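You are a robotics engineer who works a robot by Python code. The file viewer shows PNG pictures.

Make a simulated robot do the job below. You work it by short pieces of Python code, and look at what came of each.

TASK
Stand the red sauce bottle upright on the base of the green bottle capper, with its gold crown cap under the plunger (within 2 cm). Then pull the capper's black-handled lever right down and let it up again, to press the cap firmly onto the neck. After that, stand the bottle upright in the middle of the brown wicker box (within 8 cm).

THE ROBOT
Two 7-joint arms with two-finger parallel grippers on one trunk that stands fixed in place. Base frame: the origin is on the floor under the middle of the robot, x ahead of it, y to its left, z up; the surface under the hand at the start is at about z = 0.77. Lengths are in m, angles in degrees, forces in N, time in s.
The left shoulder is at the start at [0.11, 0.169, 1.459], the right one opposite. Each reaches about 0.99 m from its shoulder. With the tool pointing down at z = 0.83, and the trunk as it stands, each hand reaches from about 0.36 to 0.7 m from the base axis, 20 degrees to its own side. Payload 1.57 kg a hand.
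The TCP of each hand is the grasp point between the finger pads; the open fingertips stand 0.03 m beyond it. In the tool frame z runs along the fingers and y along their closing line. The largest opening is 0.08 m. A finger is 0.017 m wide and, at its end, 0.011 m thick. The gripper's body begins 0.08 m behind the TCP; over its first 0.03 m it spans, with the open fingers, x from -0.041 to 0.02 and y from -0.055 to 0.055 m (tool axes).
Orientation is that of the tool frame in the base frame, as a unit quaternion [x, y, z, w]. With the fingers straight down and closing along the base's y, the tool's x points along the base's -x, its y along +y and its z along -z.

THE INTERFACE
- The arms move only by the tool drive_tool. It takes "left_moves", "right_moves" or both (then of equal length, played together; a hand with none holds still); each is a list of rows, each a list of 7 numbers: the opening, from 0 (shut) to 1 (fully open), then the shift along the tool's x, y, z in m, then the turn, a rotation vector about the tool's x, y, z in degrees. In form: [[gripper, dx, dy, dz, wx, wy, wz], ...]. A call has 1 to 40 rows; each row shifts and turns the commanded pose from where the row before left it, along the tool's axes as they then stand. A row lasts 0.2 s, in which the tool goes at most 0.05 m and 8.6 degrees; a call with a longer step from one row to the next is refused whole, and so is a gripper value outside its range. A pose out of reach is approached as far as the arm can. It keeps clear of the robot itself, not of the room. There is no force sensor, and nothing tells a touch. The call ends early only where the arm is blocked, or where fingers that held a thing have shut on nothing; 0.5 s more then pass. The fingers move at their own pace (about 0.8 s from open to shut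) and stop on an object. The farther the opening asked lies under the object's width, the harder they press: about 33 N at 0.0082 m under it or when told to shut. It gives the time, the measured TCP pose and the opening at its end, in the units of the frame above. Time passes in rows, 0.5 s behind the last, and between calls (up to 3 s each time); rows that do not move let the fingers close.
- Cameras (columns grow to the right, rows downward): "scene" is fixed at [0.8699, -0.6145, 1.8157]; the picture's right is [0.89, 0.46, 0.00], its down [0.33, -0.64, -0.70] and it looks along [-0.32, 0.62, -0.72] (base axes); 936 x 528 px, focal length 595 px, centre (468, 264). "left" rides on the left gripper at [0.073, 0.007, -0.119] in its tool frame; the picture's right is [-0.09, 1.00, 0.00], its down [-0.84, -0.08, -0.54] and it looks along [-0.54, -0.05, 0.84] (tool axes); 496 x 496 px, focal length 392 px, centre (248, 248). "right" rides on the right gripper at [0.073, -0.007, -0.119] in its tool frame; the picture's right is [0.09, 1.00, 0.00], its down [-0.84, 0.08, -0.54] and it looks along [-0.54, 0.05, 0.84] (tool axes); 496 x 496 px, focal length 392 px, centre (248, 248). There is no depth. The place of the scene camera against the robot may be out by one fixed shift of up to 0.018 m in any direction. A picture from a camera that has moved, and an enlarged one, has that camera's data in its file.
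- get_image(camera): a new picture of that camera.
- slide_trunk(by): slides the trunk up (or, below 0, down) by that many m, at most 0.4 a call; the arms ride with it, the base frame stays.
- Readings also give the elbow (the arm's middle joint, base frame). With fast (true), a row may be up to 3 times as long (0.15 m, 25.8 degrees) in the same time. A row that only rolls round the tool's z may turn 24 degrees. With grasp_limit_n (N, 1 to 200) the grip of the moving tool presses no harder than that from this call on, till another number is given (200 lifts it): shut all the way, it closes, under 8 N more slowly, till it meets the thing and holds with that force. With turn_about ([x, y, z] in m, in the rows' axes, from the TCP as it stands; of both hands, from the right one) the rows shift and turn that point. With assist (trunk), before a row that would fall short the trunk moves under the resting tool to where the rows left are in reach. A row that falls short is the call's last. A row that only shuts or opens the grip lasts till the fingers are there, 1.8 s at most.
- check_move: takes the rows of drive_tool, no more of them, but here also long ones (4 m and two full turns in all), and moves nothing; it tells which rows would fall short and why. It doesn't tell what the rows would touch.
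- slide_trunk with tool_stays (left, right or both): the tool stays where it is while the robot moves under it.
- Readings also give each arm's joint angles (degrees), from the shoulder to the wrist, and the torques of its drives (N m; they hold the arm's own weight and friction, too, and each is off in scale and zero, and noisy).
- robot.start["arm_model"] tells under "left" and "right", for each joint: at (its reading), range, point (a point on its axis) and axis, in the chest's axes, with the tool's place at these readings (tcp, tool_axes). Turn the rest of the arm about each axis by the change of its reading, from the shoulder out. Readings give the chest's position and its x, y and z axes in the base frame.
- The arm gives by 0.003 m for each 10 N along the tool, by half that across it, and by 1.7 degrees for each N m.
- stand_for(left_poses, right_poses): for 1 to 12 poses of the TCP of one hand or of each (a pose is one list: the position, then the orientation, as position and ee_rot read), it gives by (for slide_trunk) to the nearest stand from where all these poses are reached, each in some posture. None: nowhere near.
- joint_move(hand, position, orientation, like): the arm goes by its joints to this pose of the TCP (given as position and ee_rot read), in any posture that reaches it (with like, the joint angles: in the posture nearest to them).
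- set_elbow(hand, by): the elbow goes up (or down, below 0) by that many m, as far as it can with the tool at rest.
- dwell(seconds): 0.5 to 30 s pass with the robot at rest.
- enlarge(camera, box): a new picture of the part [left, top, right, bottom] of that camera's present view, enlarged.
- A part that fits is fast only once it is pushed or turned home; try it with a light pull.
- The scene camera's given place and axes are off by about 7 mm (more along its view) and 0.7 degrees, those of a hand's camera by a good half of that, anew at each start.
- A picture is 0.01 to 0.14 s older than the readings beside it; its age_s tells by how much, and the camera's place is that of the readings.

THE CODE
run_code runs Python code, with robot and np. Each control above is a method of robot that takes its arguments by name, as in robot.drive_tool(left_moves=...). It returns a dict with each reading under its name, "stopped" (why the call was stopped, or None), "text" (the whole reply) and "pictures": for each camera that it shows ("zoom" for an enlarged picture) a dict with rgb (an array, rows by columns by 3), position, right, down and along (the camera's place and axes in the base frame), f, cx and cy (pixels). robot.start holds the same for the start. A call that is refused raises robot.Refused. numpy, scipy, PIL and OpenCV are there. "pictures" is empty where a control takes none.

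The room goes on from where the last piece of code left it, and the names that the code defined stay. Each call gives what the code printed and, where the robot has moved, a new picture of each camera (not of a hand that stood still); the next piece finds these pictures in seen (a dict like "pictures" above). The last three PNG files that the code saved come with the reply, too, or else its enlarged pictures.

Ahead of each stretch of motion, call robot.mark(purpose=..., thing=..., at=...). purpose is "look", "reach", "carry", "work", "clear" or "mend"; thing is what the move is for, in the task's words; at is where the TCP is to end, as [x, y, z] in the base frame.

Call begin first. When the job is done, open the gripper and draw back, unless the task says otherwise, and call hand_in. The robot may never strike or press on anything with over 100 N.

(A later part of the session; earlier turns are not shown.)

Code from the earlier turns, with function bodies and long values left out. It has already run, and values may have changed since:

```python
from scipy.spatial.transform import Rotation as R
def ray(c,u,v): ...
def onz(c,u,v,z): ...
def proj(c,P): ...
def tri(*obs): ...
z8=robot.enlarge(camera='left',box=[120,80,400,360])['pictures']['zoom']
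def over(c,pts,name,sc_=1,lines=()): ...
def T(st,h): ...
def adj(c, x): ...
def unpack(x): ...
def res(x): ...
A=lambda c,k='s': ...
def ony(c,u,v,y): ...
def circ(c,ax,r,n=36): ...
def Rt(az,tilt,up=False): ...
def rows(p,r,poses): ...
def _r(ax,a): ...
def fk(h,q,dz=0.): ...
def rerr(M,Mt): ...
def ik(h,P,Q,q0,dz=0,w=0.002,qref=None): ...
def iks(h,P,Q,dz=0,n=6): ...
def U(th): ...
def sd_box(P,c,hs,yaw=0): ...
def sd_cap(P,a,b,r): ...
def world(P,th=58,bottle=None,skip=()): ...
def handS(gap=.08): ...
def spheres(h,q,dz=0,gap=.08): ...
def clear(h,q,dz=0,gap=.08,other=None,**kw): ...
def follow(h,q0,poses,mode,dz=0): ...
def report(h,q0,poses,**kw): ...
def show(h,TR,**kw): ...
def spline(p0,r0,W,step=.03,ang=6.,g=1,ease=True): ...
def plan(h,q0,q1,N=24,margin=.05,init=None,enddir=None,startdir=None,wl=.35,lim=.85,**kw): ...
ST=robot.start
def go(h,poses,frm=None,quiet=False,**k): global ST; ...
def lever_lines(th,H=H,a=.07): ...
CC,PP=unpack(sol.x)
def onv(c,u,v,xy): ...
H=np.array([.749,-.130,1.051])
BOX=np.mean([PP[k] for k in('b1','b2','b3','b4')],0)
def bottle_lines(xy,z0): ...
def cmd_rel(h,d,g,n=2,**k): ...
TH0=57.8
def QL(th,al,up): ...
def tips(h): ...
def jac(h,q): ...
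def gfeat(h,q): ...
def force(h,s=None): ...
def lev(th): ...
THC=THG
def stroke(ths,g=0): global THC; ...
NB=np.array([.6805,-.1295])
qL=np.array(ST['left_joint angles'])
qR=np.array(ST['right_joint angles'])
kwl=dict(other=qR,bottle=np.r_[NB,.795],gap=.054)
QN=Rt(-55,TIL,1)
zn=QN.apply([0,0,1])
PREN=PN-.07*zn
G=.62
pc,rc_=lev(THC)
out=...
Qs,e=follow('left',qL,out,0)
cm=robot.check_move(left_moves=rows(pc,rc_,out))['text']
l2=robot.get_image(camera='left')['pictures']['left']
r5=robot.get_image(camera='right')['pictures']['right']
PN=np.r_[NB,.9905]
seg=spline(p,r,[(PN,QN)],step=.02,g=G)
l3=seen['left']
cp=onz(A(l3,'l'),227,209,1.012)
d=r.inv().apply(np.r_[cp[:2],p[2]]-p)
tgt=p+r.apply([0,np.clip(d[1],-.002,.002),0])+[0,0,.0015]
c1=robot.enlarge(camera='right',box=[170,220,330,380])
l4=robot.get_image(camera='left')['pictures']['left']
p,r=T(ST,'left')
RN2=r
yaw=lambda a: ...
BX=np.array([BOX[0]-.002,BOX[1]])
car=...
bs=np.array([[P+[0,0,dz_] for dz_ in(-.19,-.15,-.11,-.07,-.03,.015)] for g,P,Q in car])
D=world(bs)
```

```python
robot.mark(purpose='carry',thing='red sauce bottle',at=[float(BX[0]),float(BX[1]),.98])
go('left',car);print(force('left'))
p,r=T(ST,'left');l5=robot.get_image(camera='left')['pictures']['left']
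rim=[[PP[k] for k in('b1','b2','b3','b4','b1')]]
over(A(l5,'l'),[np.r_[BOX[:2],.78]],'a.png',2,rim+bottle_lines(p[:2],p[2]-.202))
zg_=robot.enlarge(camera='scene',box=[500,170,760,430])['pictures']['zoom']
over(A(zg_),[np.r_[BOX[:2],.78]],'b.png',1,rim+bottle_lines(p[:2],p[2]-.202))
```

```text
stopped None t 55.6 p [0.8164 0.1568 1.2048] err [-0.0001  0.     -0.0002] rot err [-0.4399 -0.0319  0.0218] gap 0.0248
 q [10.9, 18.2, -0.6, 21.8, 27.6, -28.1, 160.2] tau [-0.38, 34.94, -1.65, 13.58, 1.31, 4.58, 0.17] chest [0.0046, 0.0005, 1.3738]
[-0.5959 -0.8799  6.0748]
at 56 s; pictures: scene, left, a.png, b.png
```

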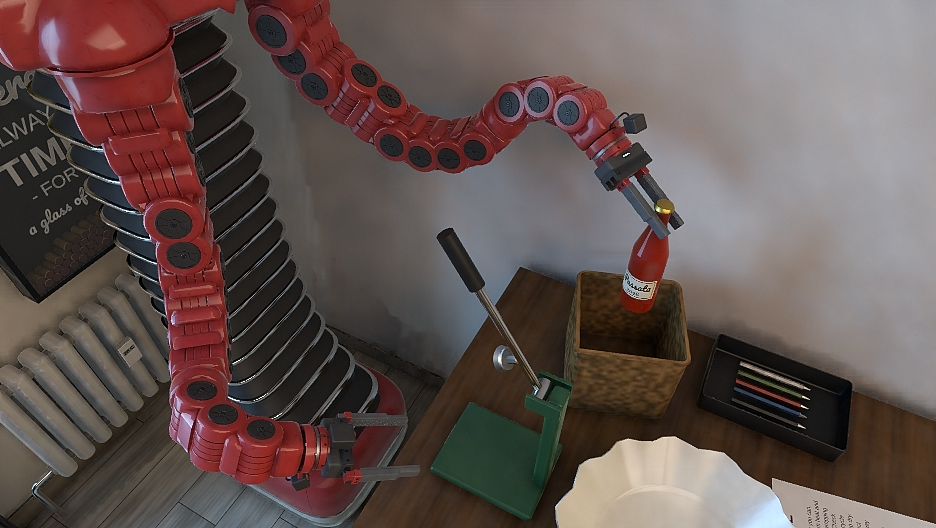

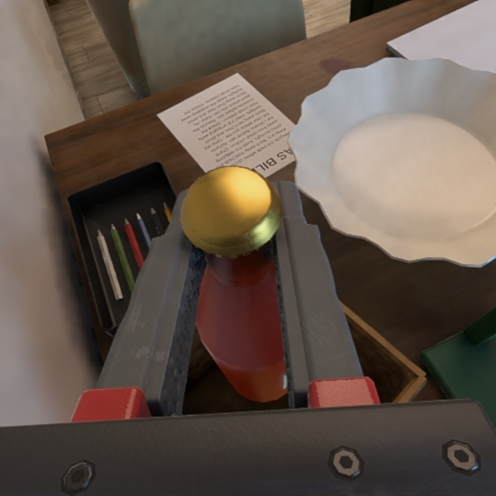

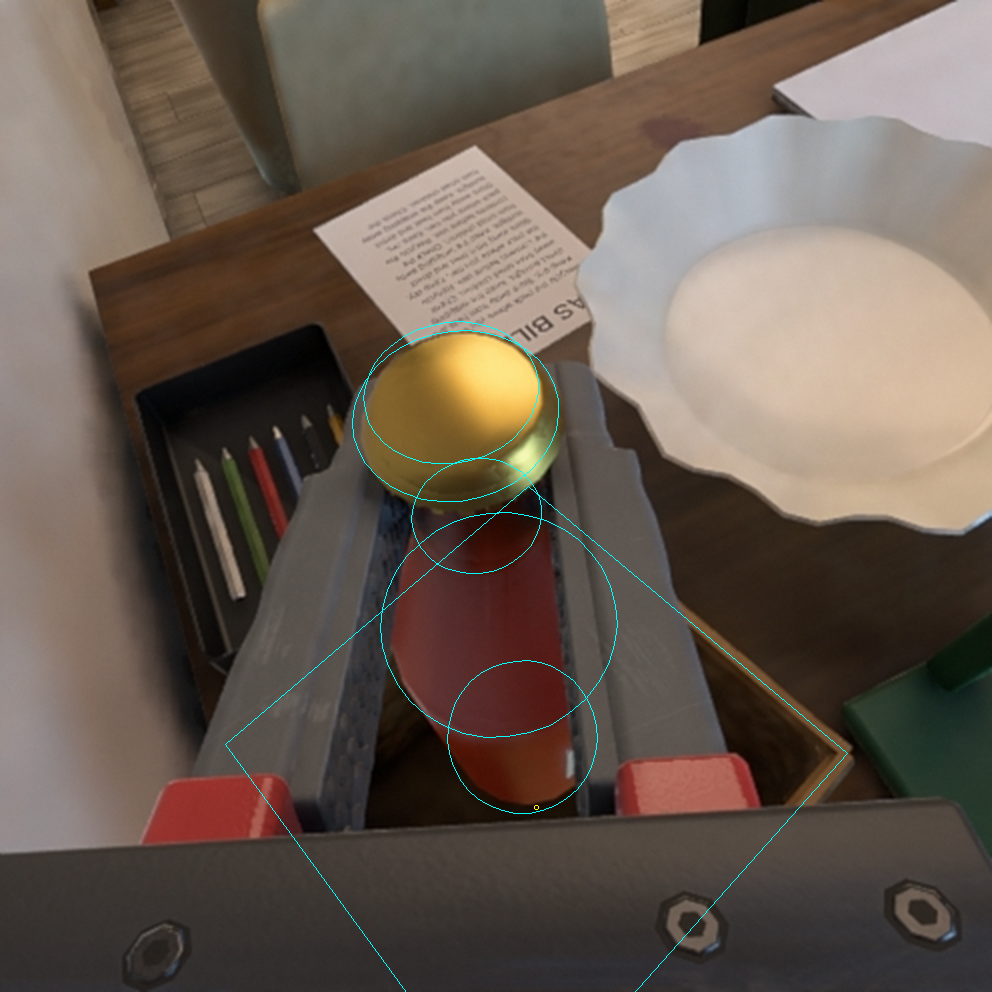

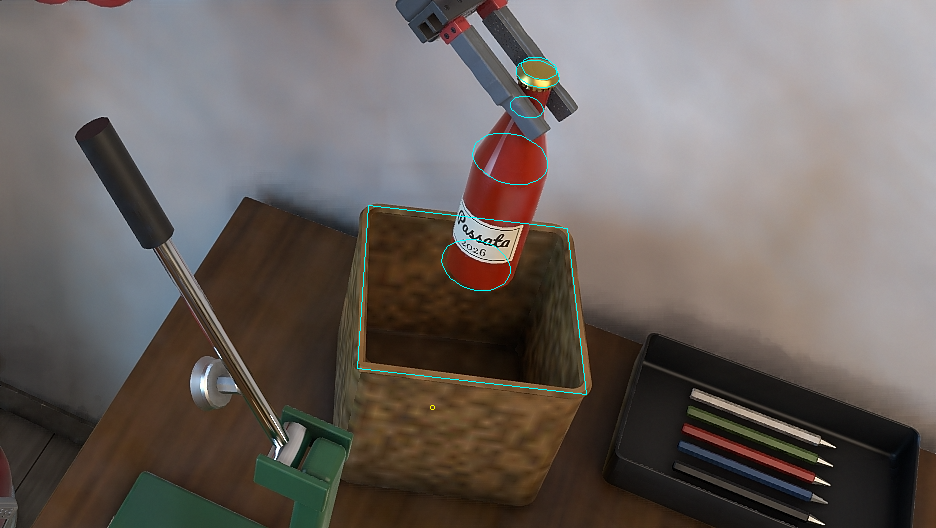

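```python
zh=robot.enlarge(camera='scene',box=[565,265,700,375])['pictures']['zoom']
zz_=dict(A(zh));zz_['rgb']=(255*(zh['rgb']/255.)**.5).astype(np.uint8)
L=[]
for z in(.772,.79):
    L.append([np.r_[BOX[:2]+(PP[k][:2]-BOX[:2])*.96,z] for k in('b1','b2','b3','b4','b1')])
over(zz_,[],'a.png',1,L)
zz_=dict(A(z8,'l'));zz_['rgb']=(255*(z8['rgb']/255.)**.5).astype(np.uint8);over(zz_,[],'b.png',2,L+rim)
```

```text
at 56 s; pictures: a.png, b.png
```

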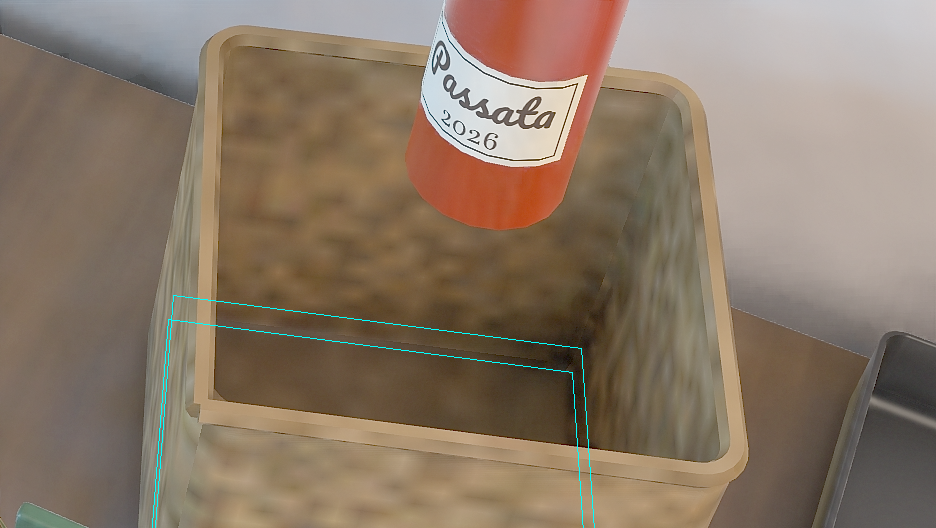

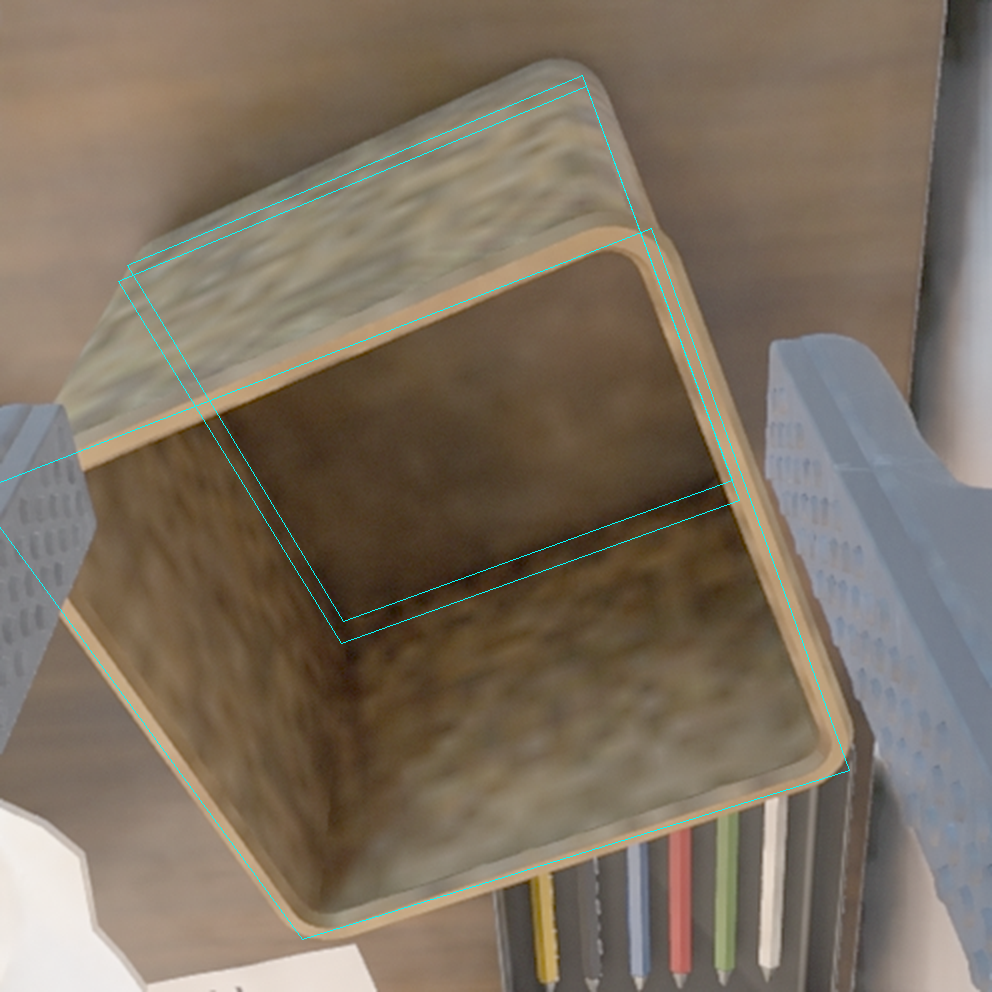

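```python
p,r=T(ST,'left');QX=yaw(-22);PX=np.r_[BX,.980]
dn=spline(p,r,[(PX+[0,0,.008],QX)],step=.024,g=0)+[(0,PX+[0,0,.003],QX),(0,PX,QX)]
go('left',dn);F=force('left');print(F)
for i in range(4):
    if F[2]<1 or ST['stopped']:break
    cmd_rel('left',[0,0,-.003],0,1);F=force('left');print(F)
p,r=T(ST,'left');l6=robot.get_image(camera='left')['pictures']['left']
over(A(l6,'l'),[],'a.png',2,rim+bottle_lines(p[:2],p[2]-.202))
zg_=robot.enlarge(camera='scene',box=[540,250,720,430])['pictures']['zoom']
over(A(zg_),[],'b.png',1,rim)
```

```text
stopped None t 58.8 p [0.8155 0.1572 0.981 ] err [-0.001   0.0004  0.001 ] rot err [0.0915 0.0248 0.0695] gap 0.0247
 q [12.9, 13.3, -2.6, 15.3, 33.9, -16.7, 136.5] tau [-0.32, 25.22, -2.17, 9.31, 1.55, 1.67, 0.06] chest [0.0038, 0.0001, 1.3739]
[ 2.8521 -1.8046  1.8288]
stopped None t 59.4 p [0.8152 0.1576 0.981 ] err [-0.0003  0.0004  0.003 ] rot err [-0.1261 -0.1355 -0.0661] gap 0.0247
 q [13.1, 13.4, -2.6, 15.2, 34.3, -16.5, 136.1] tau [-0.39, 7.12, -0.52, -3.87, 0.58, -2.53, 0.08] chest [0.003, 0.0005, 1.3727]
[ 0.0128 -1.5194 -4.9326]
at 59 s; pictures: scene, left, a.png, b.png
```

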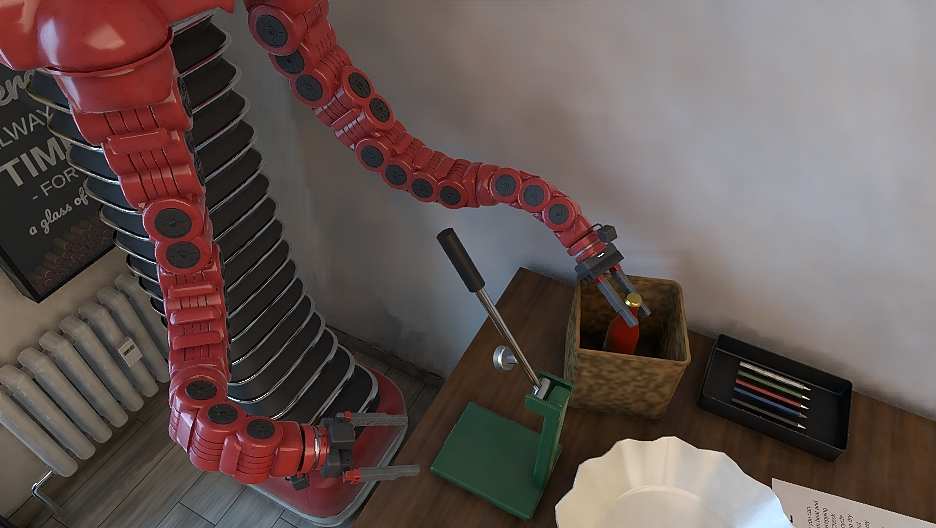

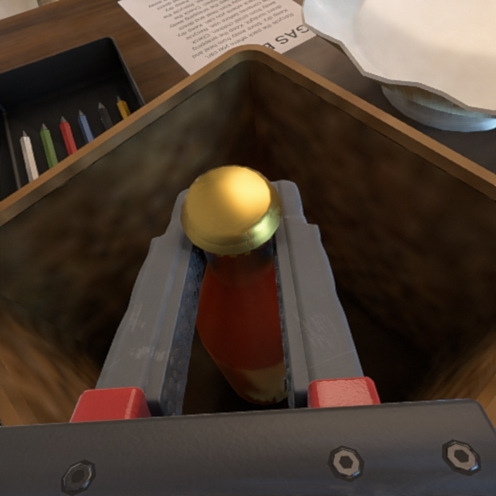

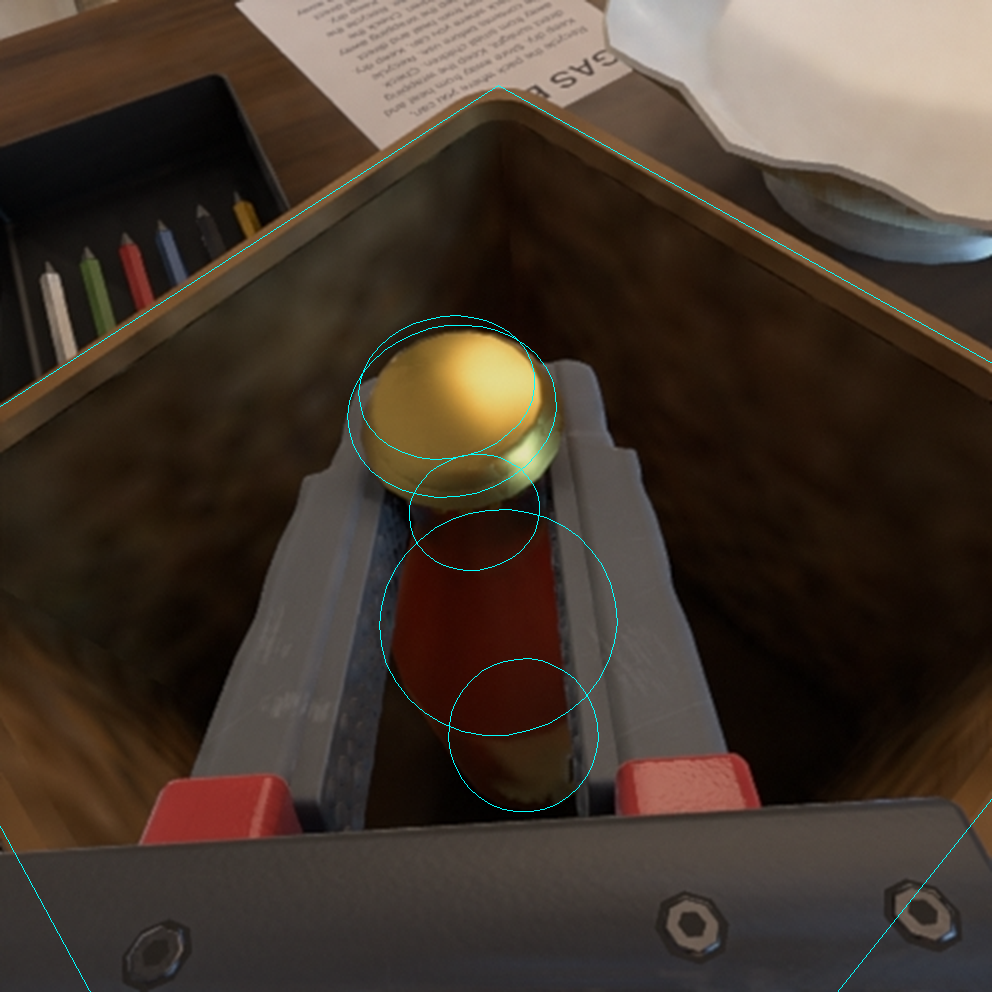

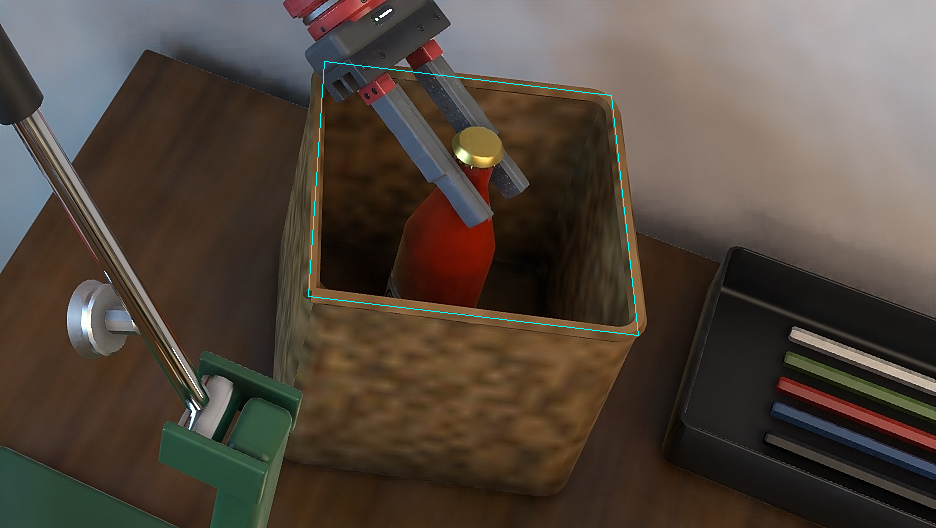

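```python
p,r=T(ST,'left');zx=r.apply([0,0,1])
PE=p-.09*zx+[0,-.005,.07]
back=spline(p+[0,0,.002],r,[(p-.035*zx+[0,0,.015],r),(PE,r)],step=.024,g=1)
seg=[(.4,p+[0,0,.002],r),(.45,p+[0,0,.002],r),(.8,p+[0,0,.002],r)]+back
report('left',ST['left_joint angles'],back,other=qR,bottle=np.r_[p[:2],.785])
cm=robot.check_move(left_moves=rows(p,r,seg))['text'];print(cm);assert cm.startswith('every')
Qs,e=follow('left',ST['left_joint angles'],back,0);assert clear('left',Qs)['wall'].min()>.02
robot.mark(purpose='clear',thing='red sauce bottle',at=list(map(float,PE)))
go('left',seg)
l7=robot.get_image(camera='left')['pictures']['left']
zi=robot.enlarge(camera='scene',box=[565,265,700,375])['pictures']['zoom']
over(A(l7,'l'),[],'a.png',2,rim+bottle_lines(BOX[:2],.779))
over(A(zi),[],'b.png',1,rim+bottle_lines(BOX[:2],.779))
zr=robot.enlarge(camera='right',box=[280,200,380,300])['pictures']['zoom'];over(zr,[],'c.png')
```

```text
0 err 0.0000 [ 17.  10.  -2.  26.  30. -27. 152.] {'wall': 0.043, 'box': 0.024, 'bottle': 0.019}
1 err 0.0000 [ 16.  10.  -1.  26.  31. -27. 153.] {'wall': 0.042, 'box': 0.024, 'bottle': 0.019}
2 err 0.0000 [ 16.  10.  -1.  26.  32. -27. 154.] {'wall': 0.042, 'box': 0.024, 'bottle': 0.019}
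3 err 0.0000 [ 17.  10.  -2.  26.  30. -27. 152.] {'wall': 0.042, 'box': 0.024, 'bottle': 0.019}
every row is in reach
stopped None t 62.8 p [0.7429 0.1813 1.0893] err [ 0.0017 -0.0009 -0.0036] rot err [ 0.3577  0.1909 -0.0792] gap 0.0796
 q [15.8, 10.0, -1.0, 26.3, 31.2, -27.0, 153.1] tau [0.71, 16.81, -0.56, 3.68, 0.93, 0.61, 0.12] chest [0.0039, -0.0011, 1.3748]
at 63 s; pictures: scene, left, a.png, b.png, c.png
```

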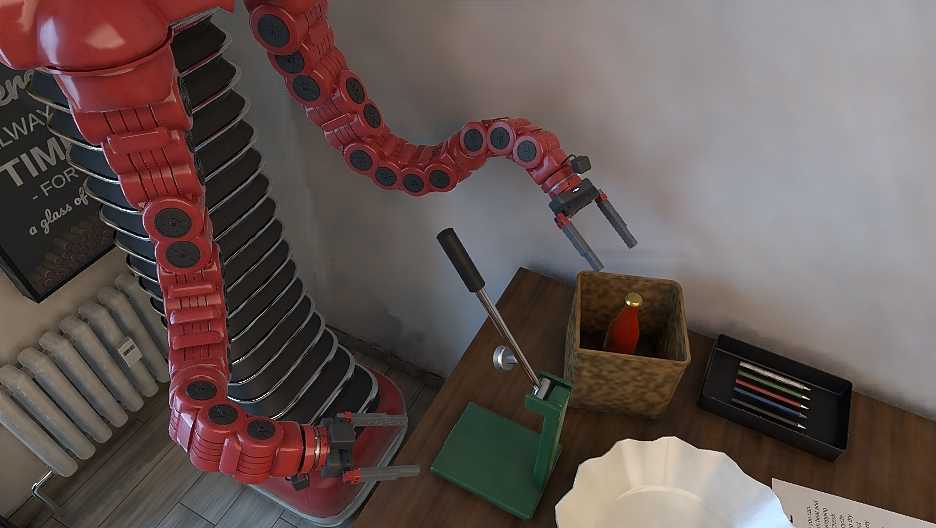

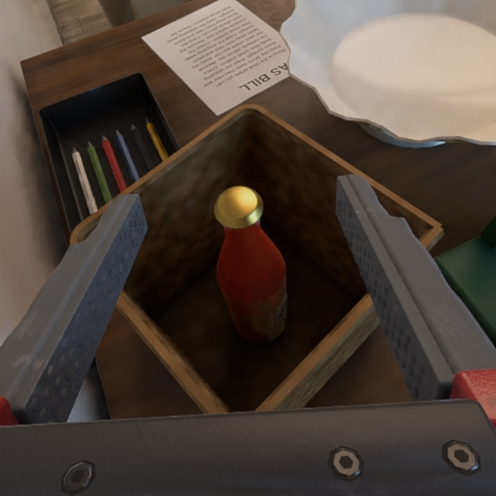

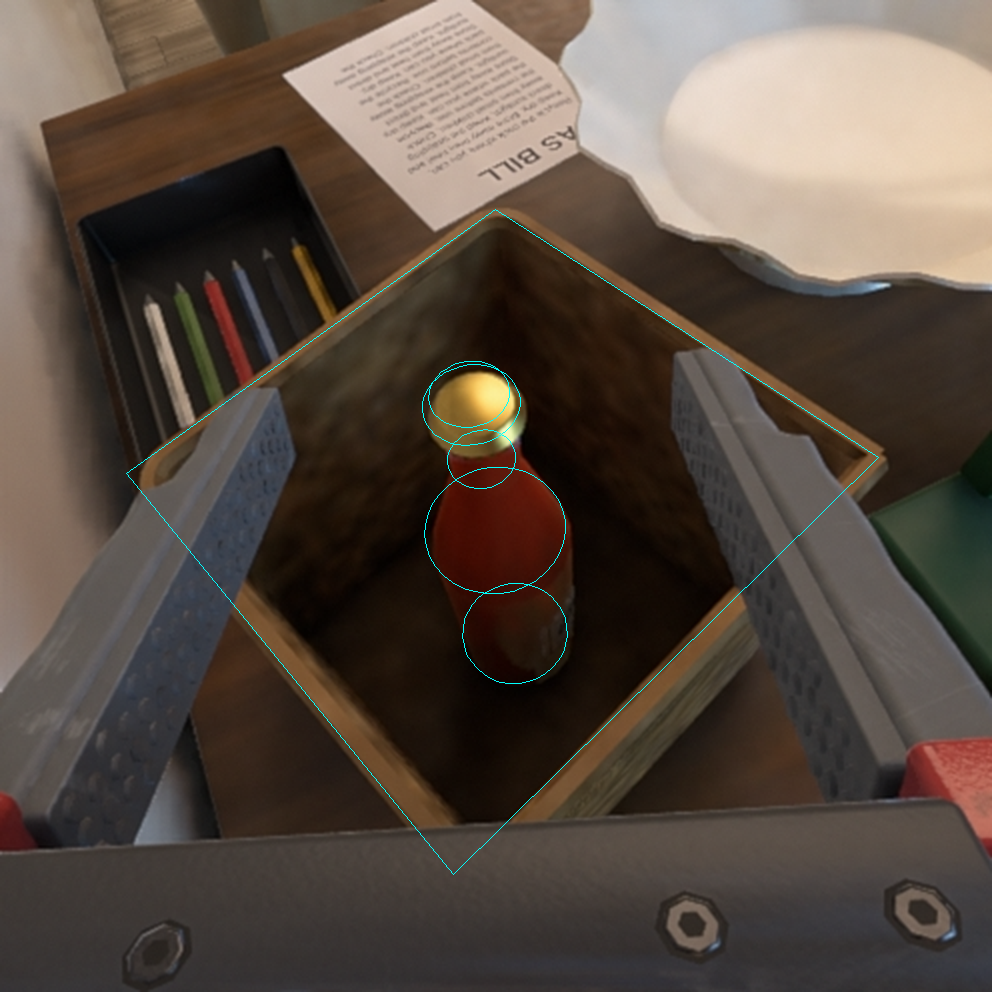

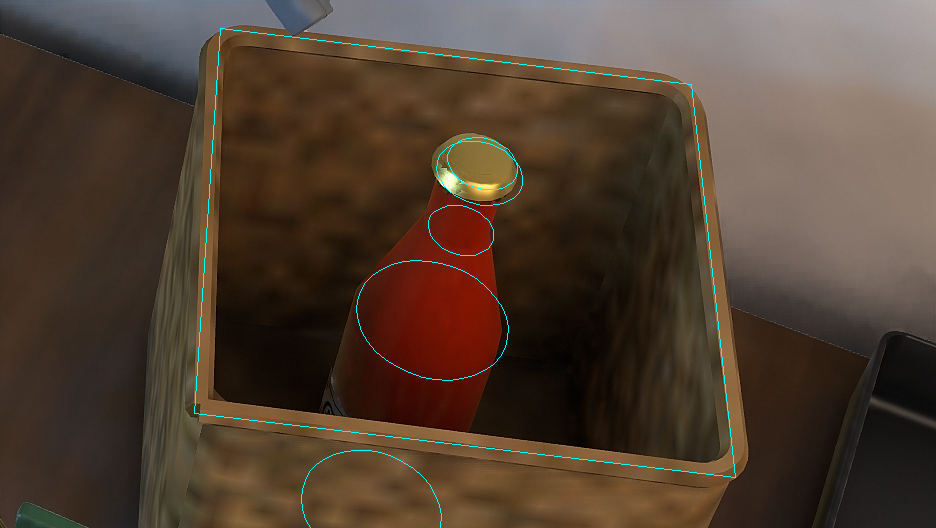

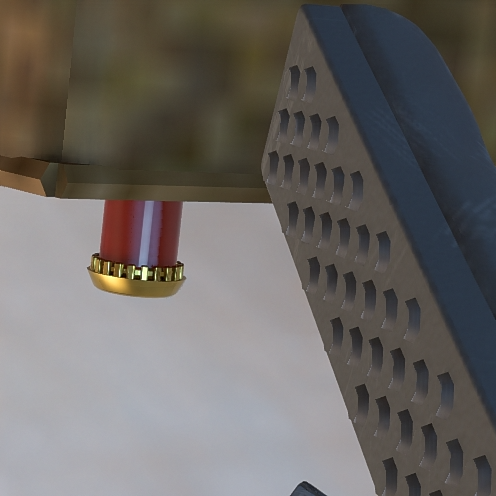

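Request:
hand_in()

```text
Handed in.
```

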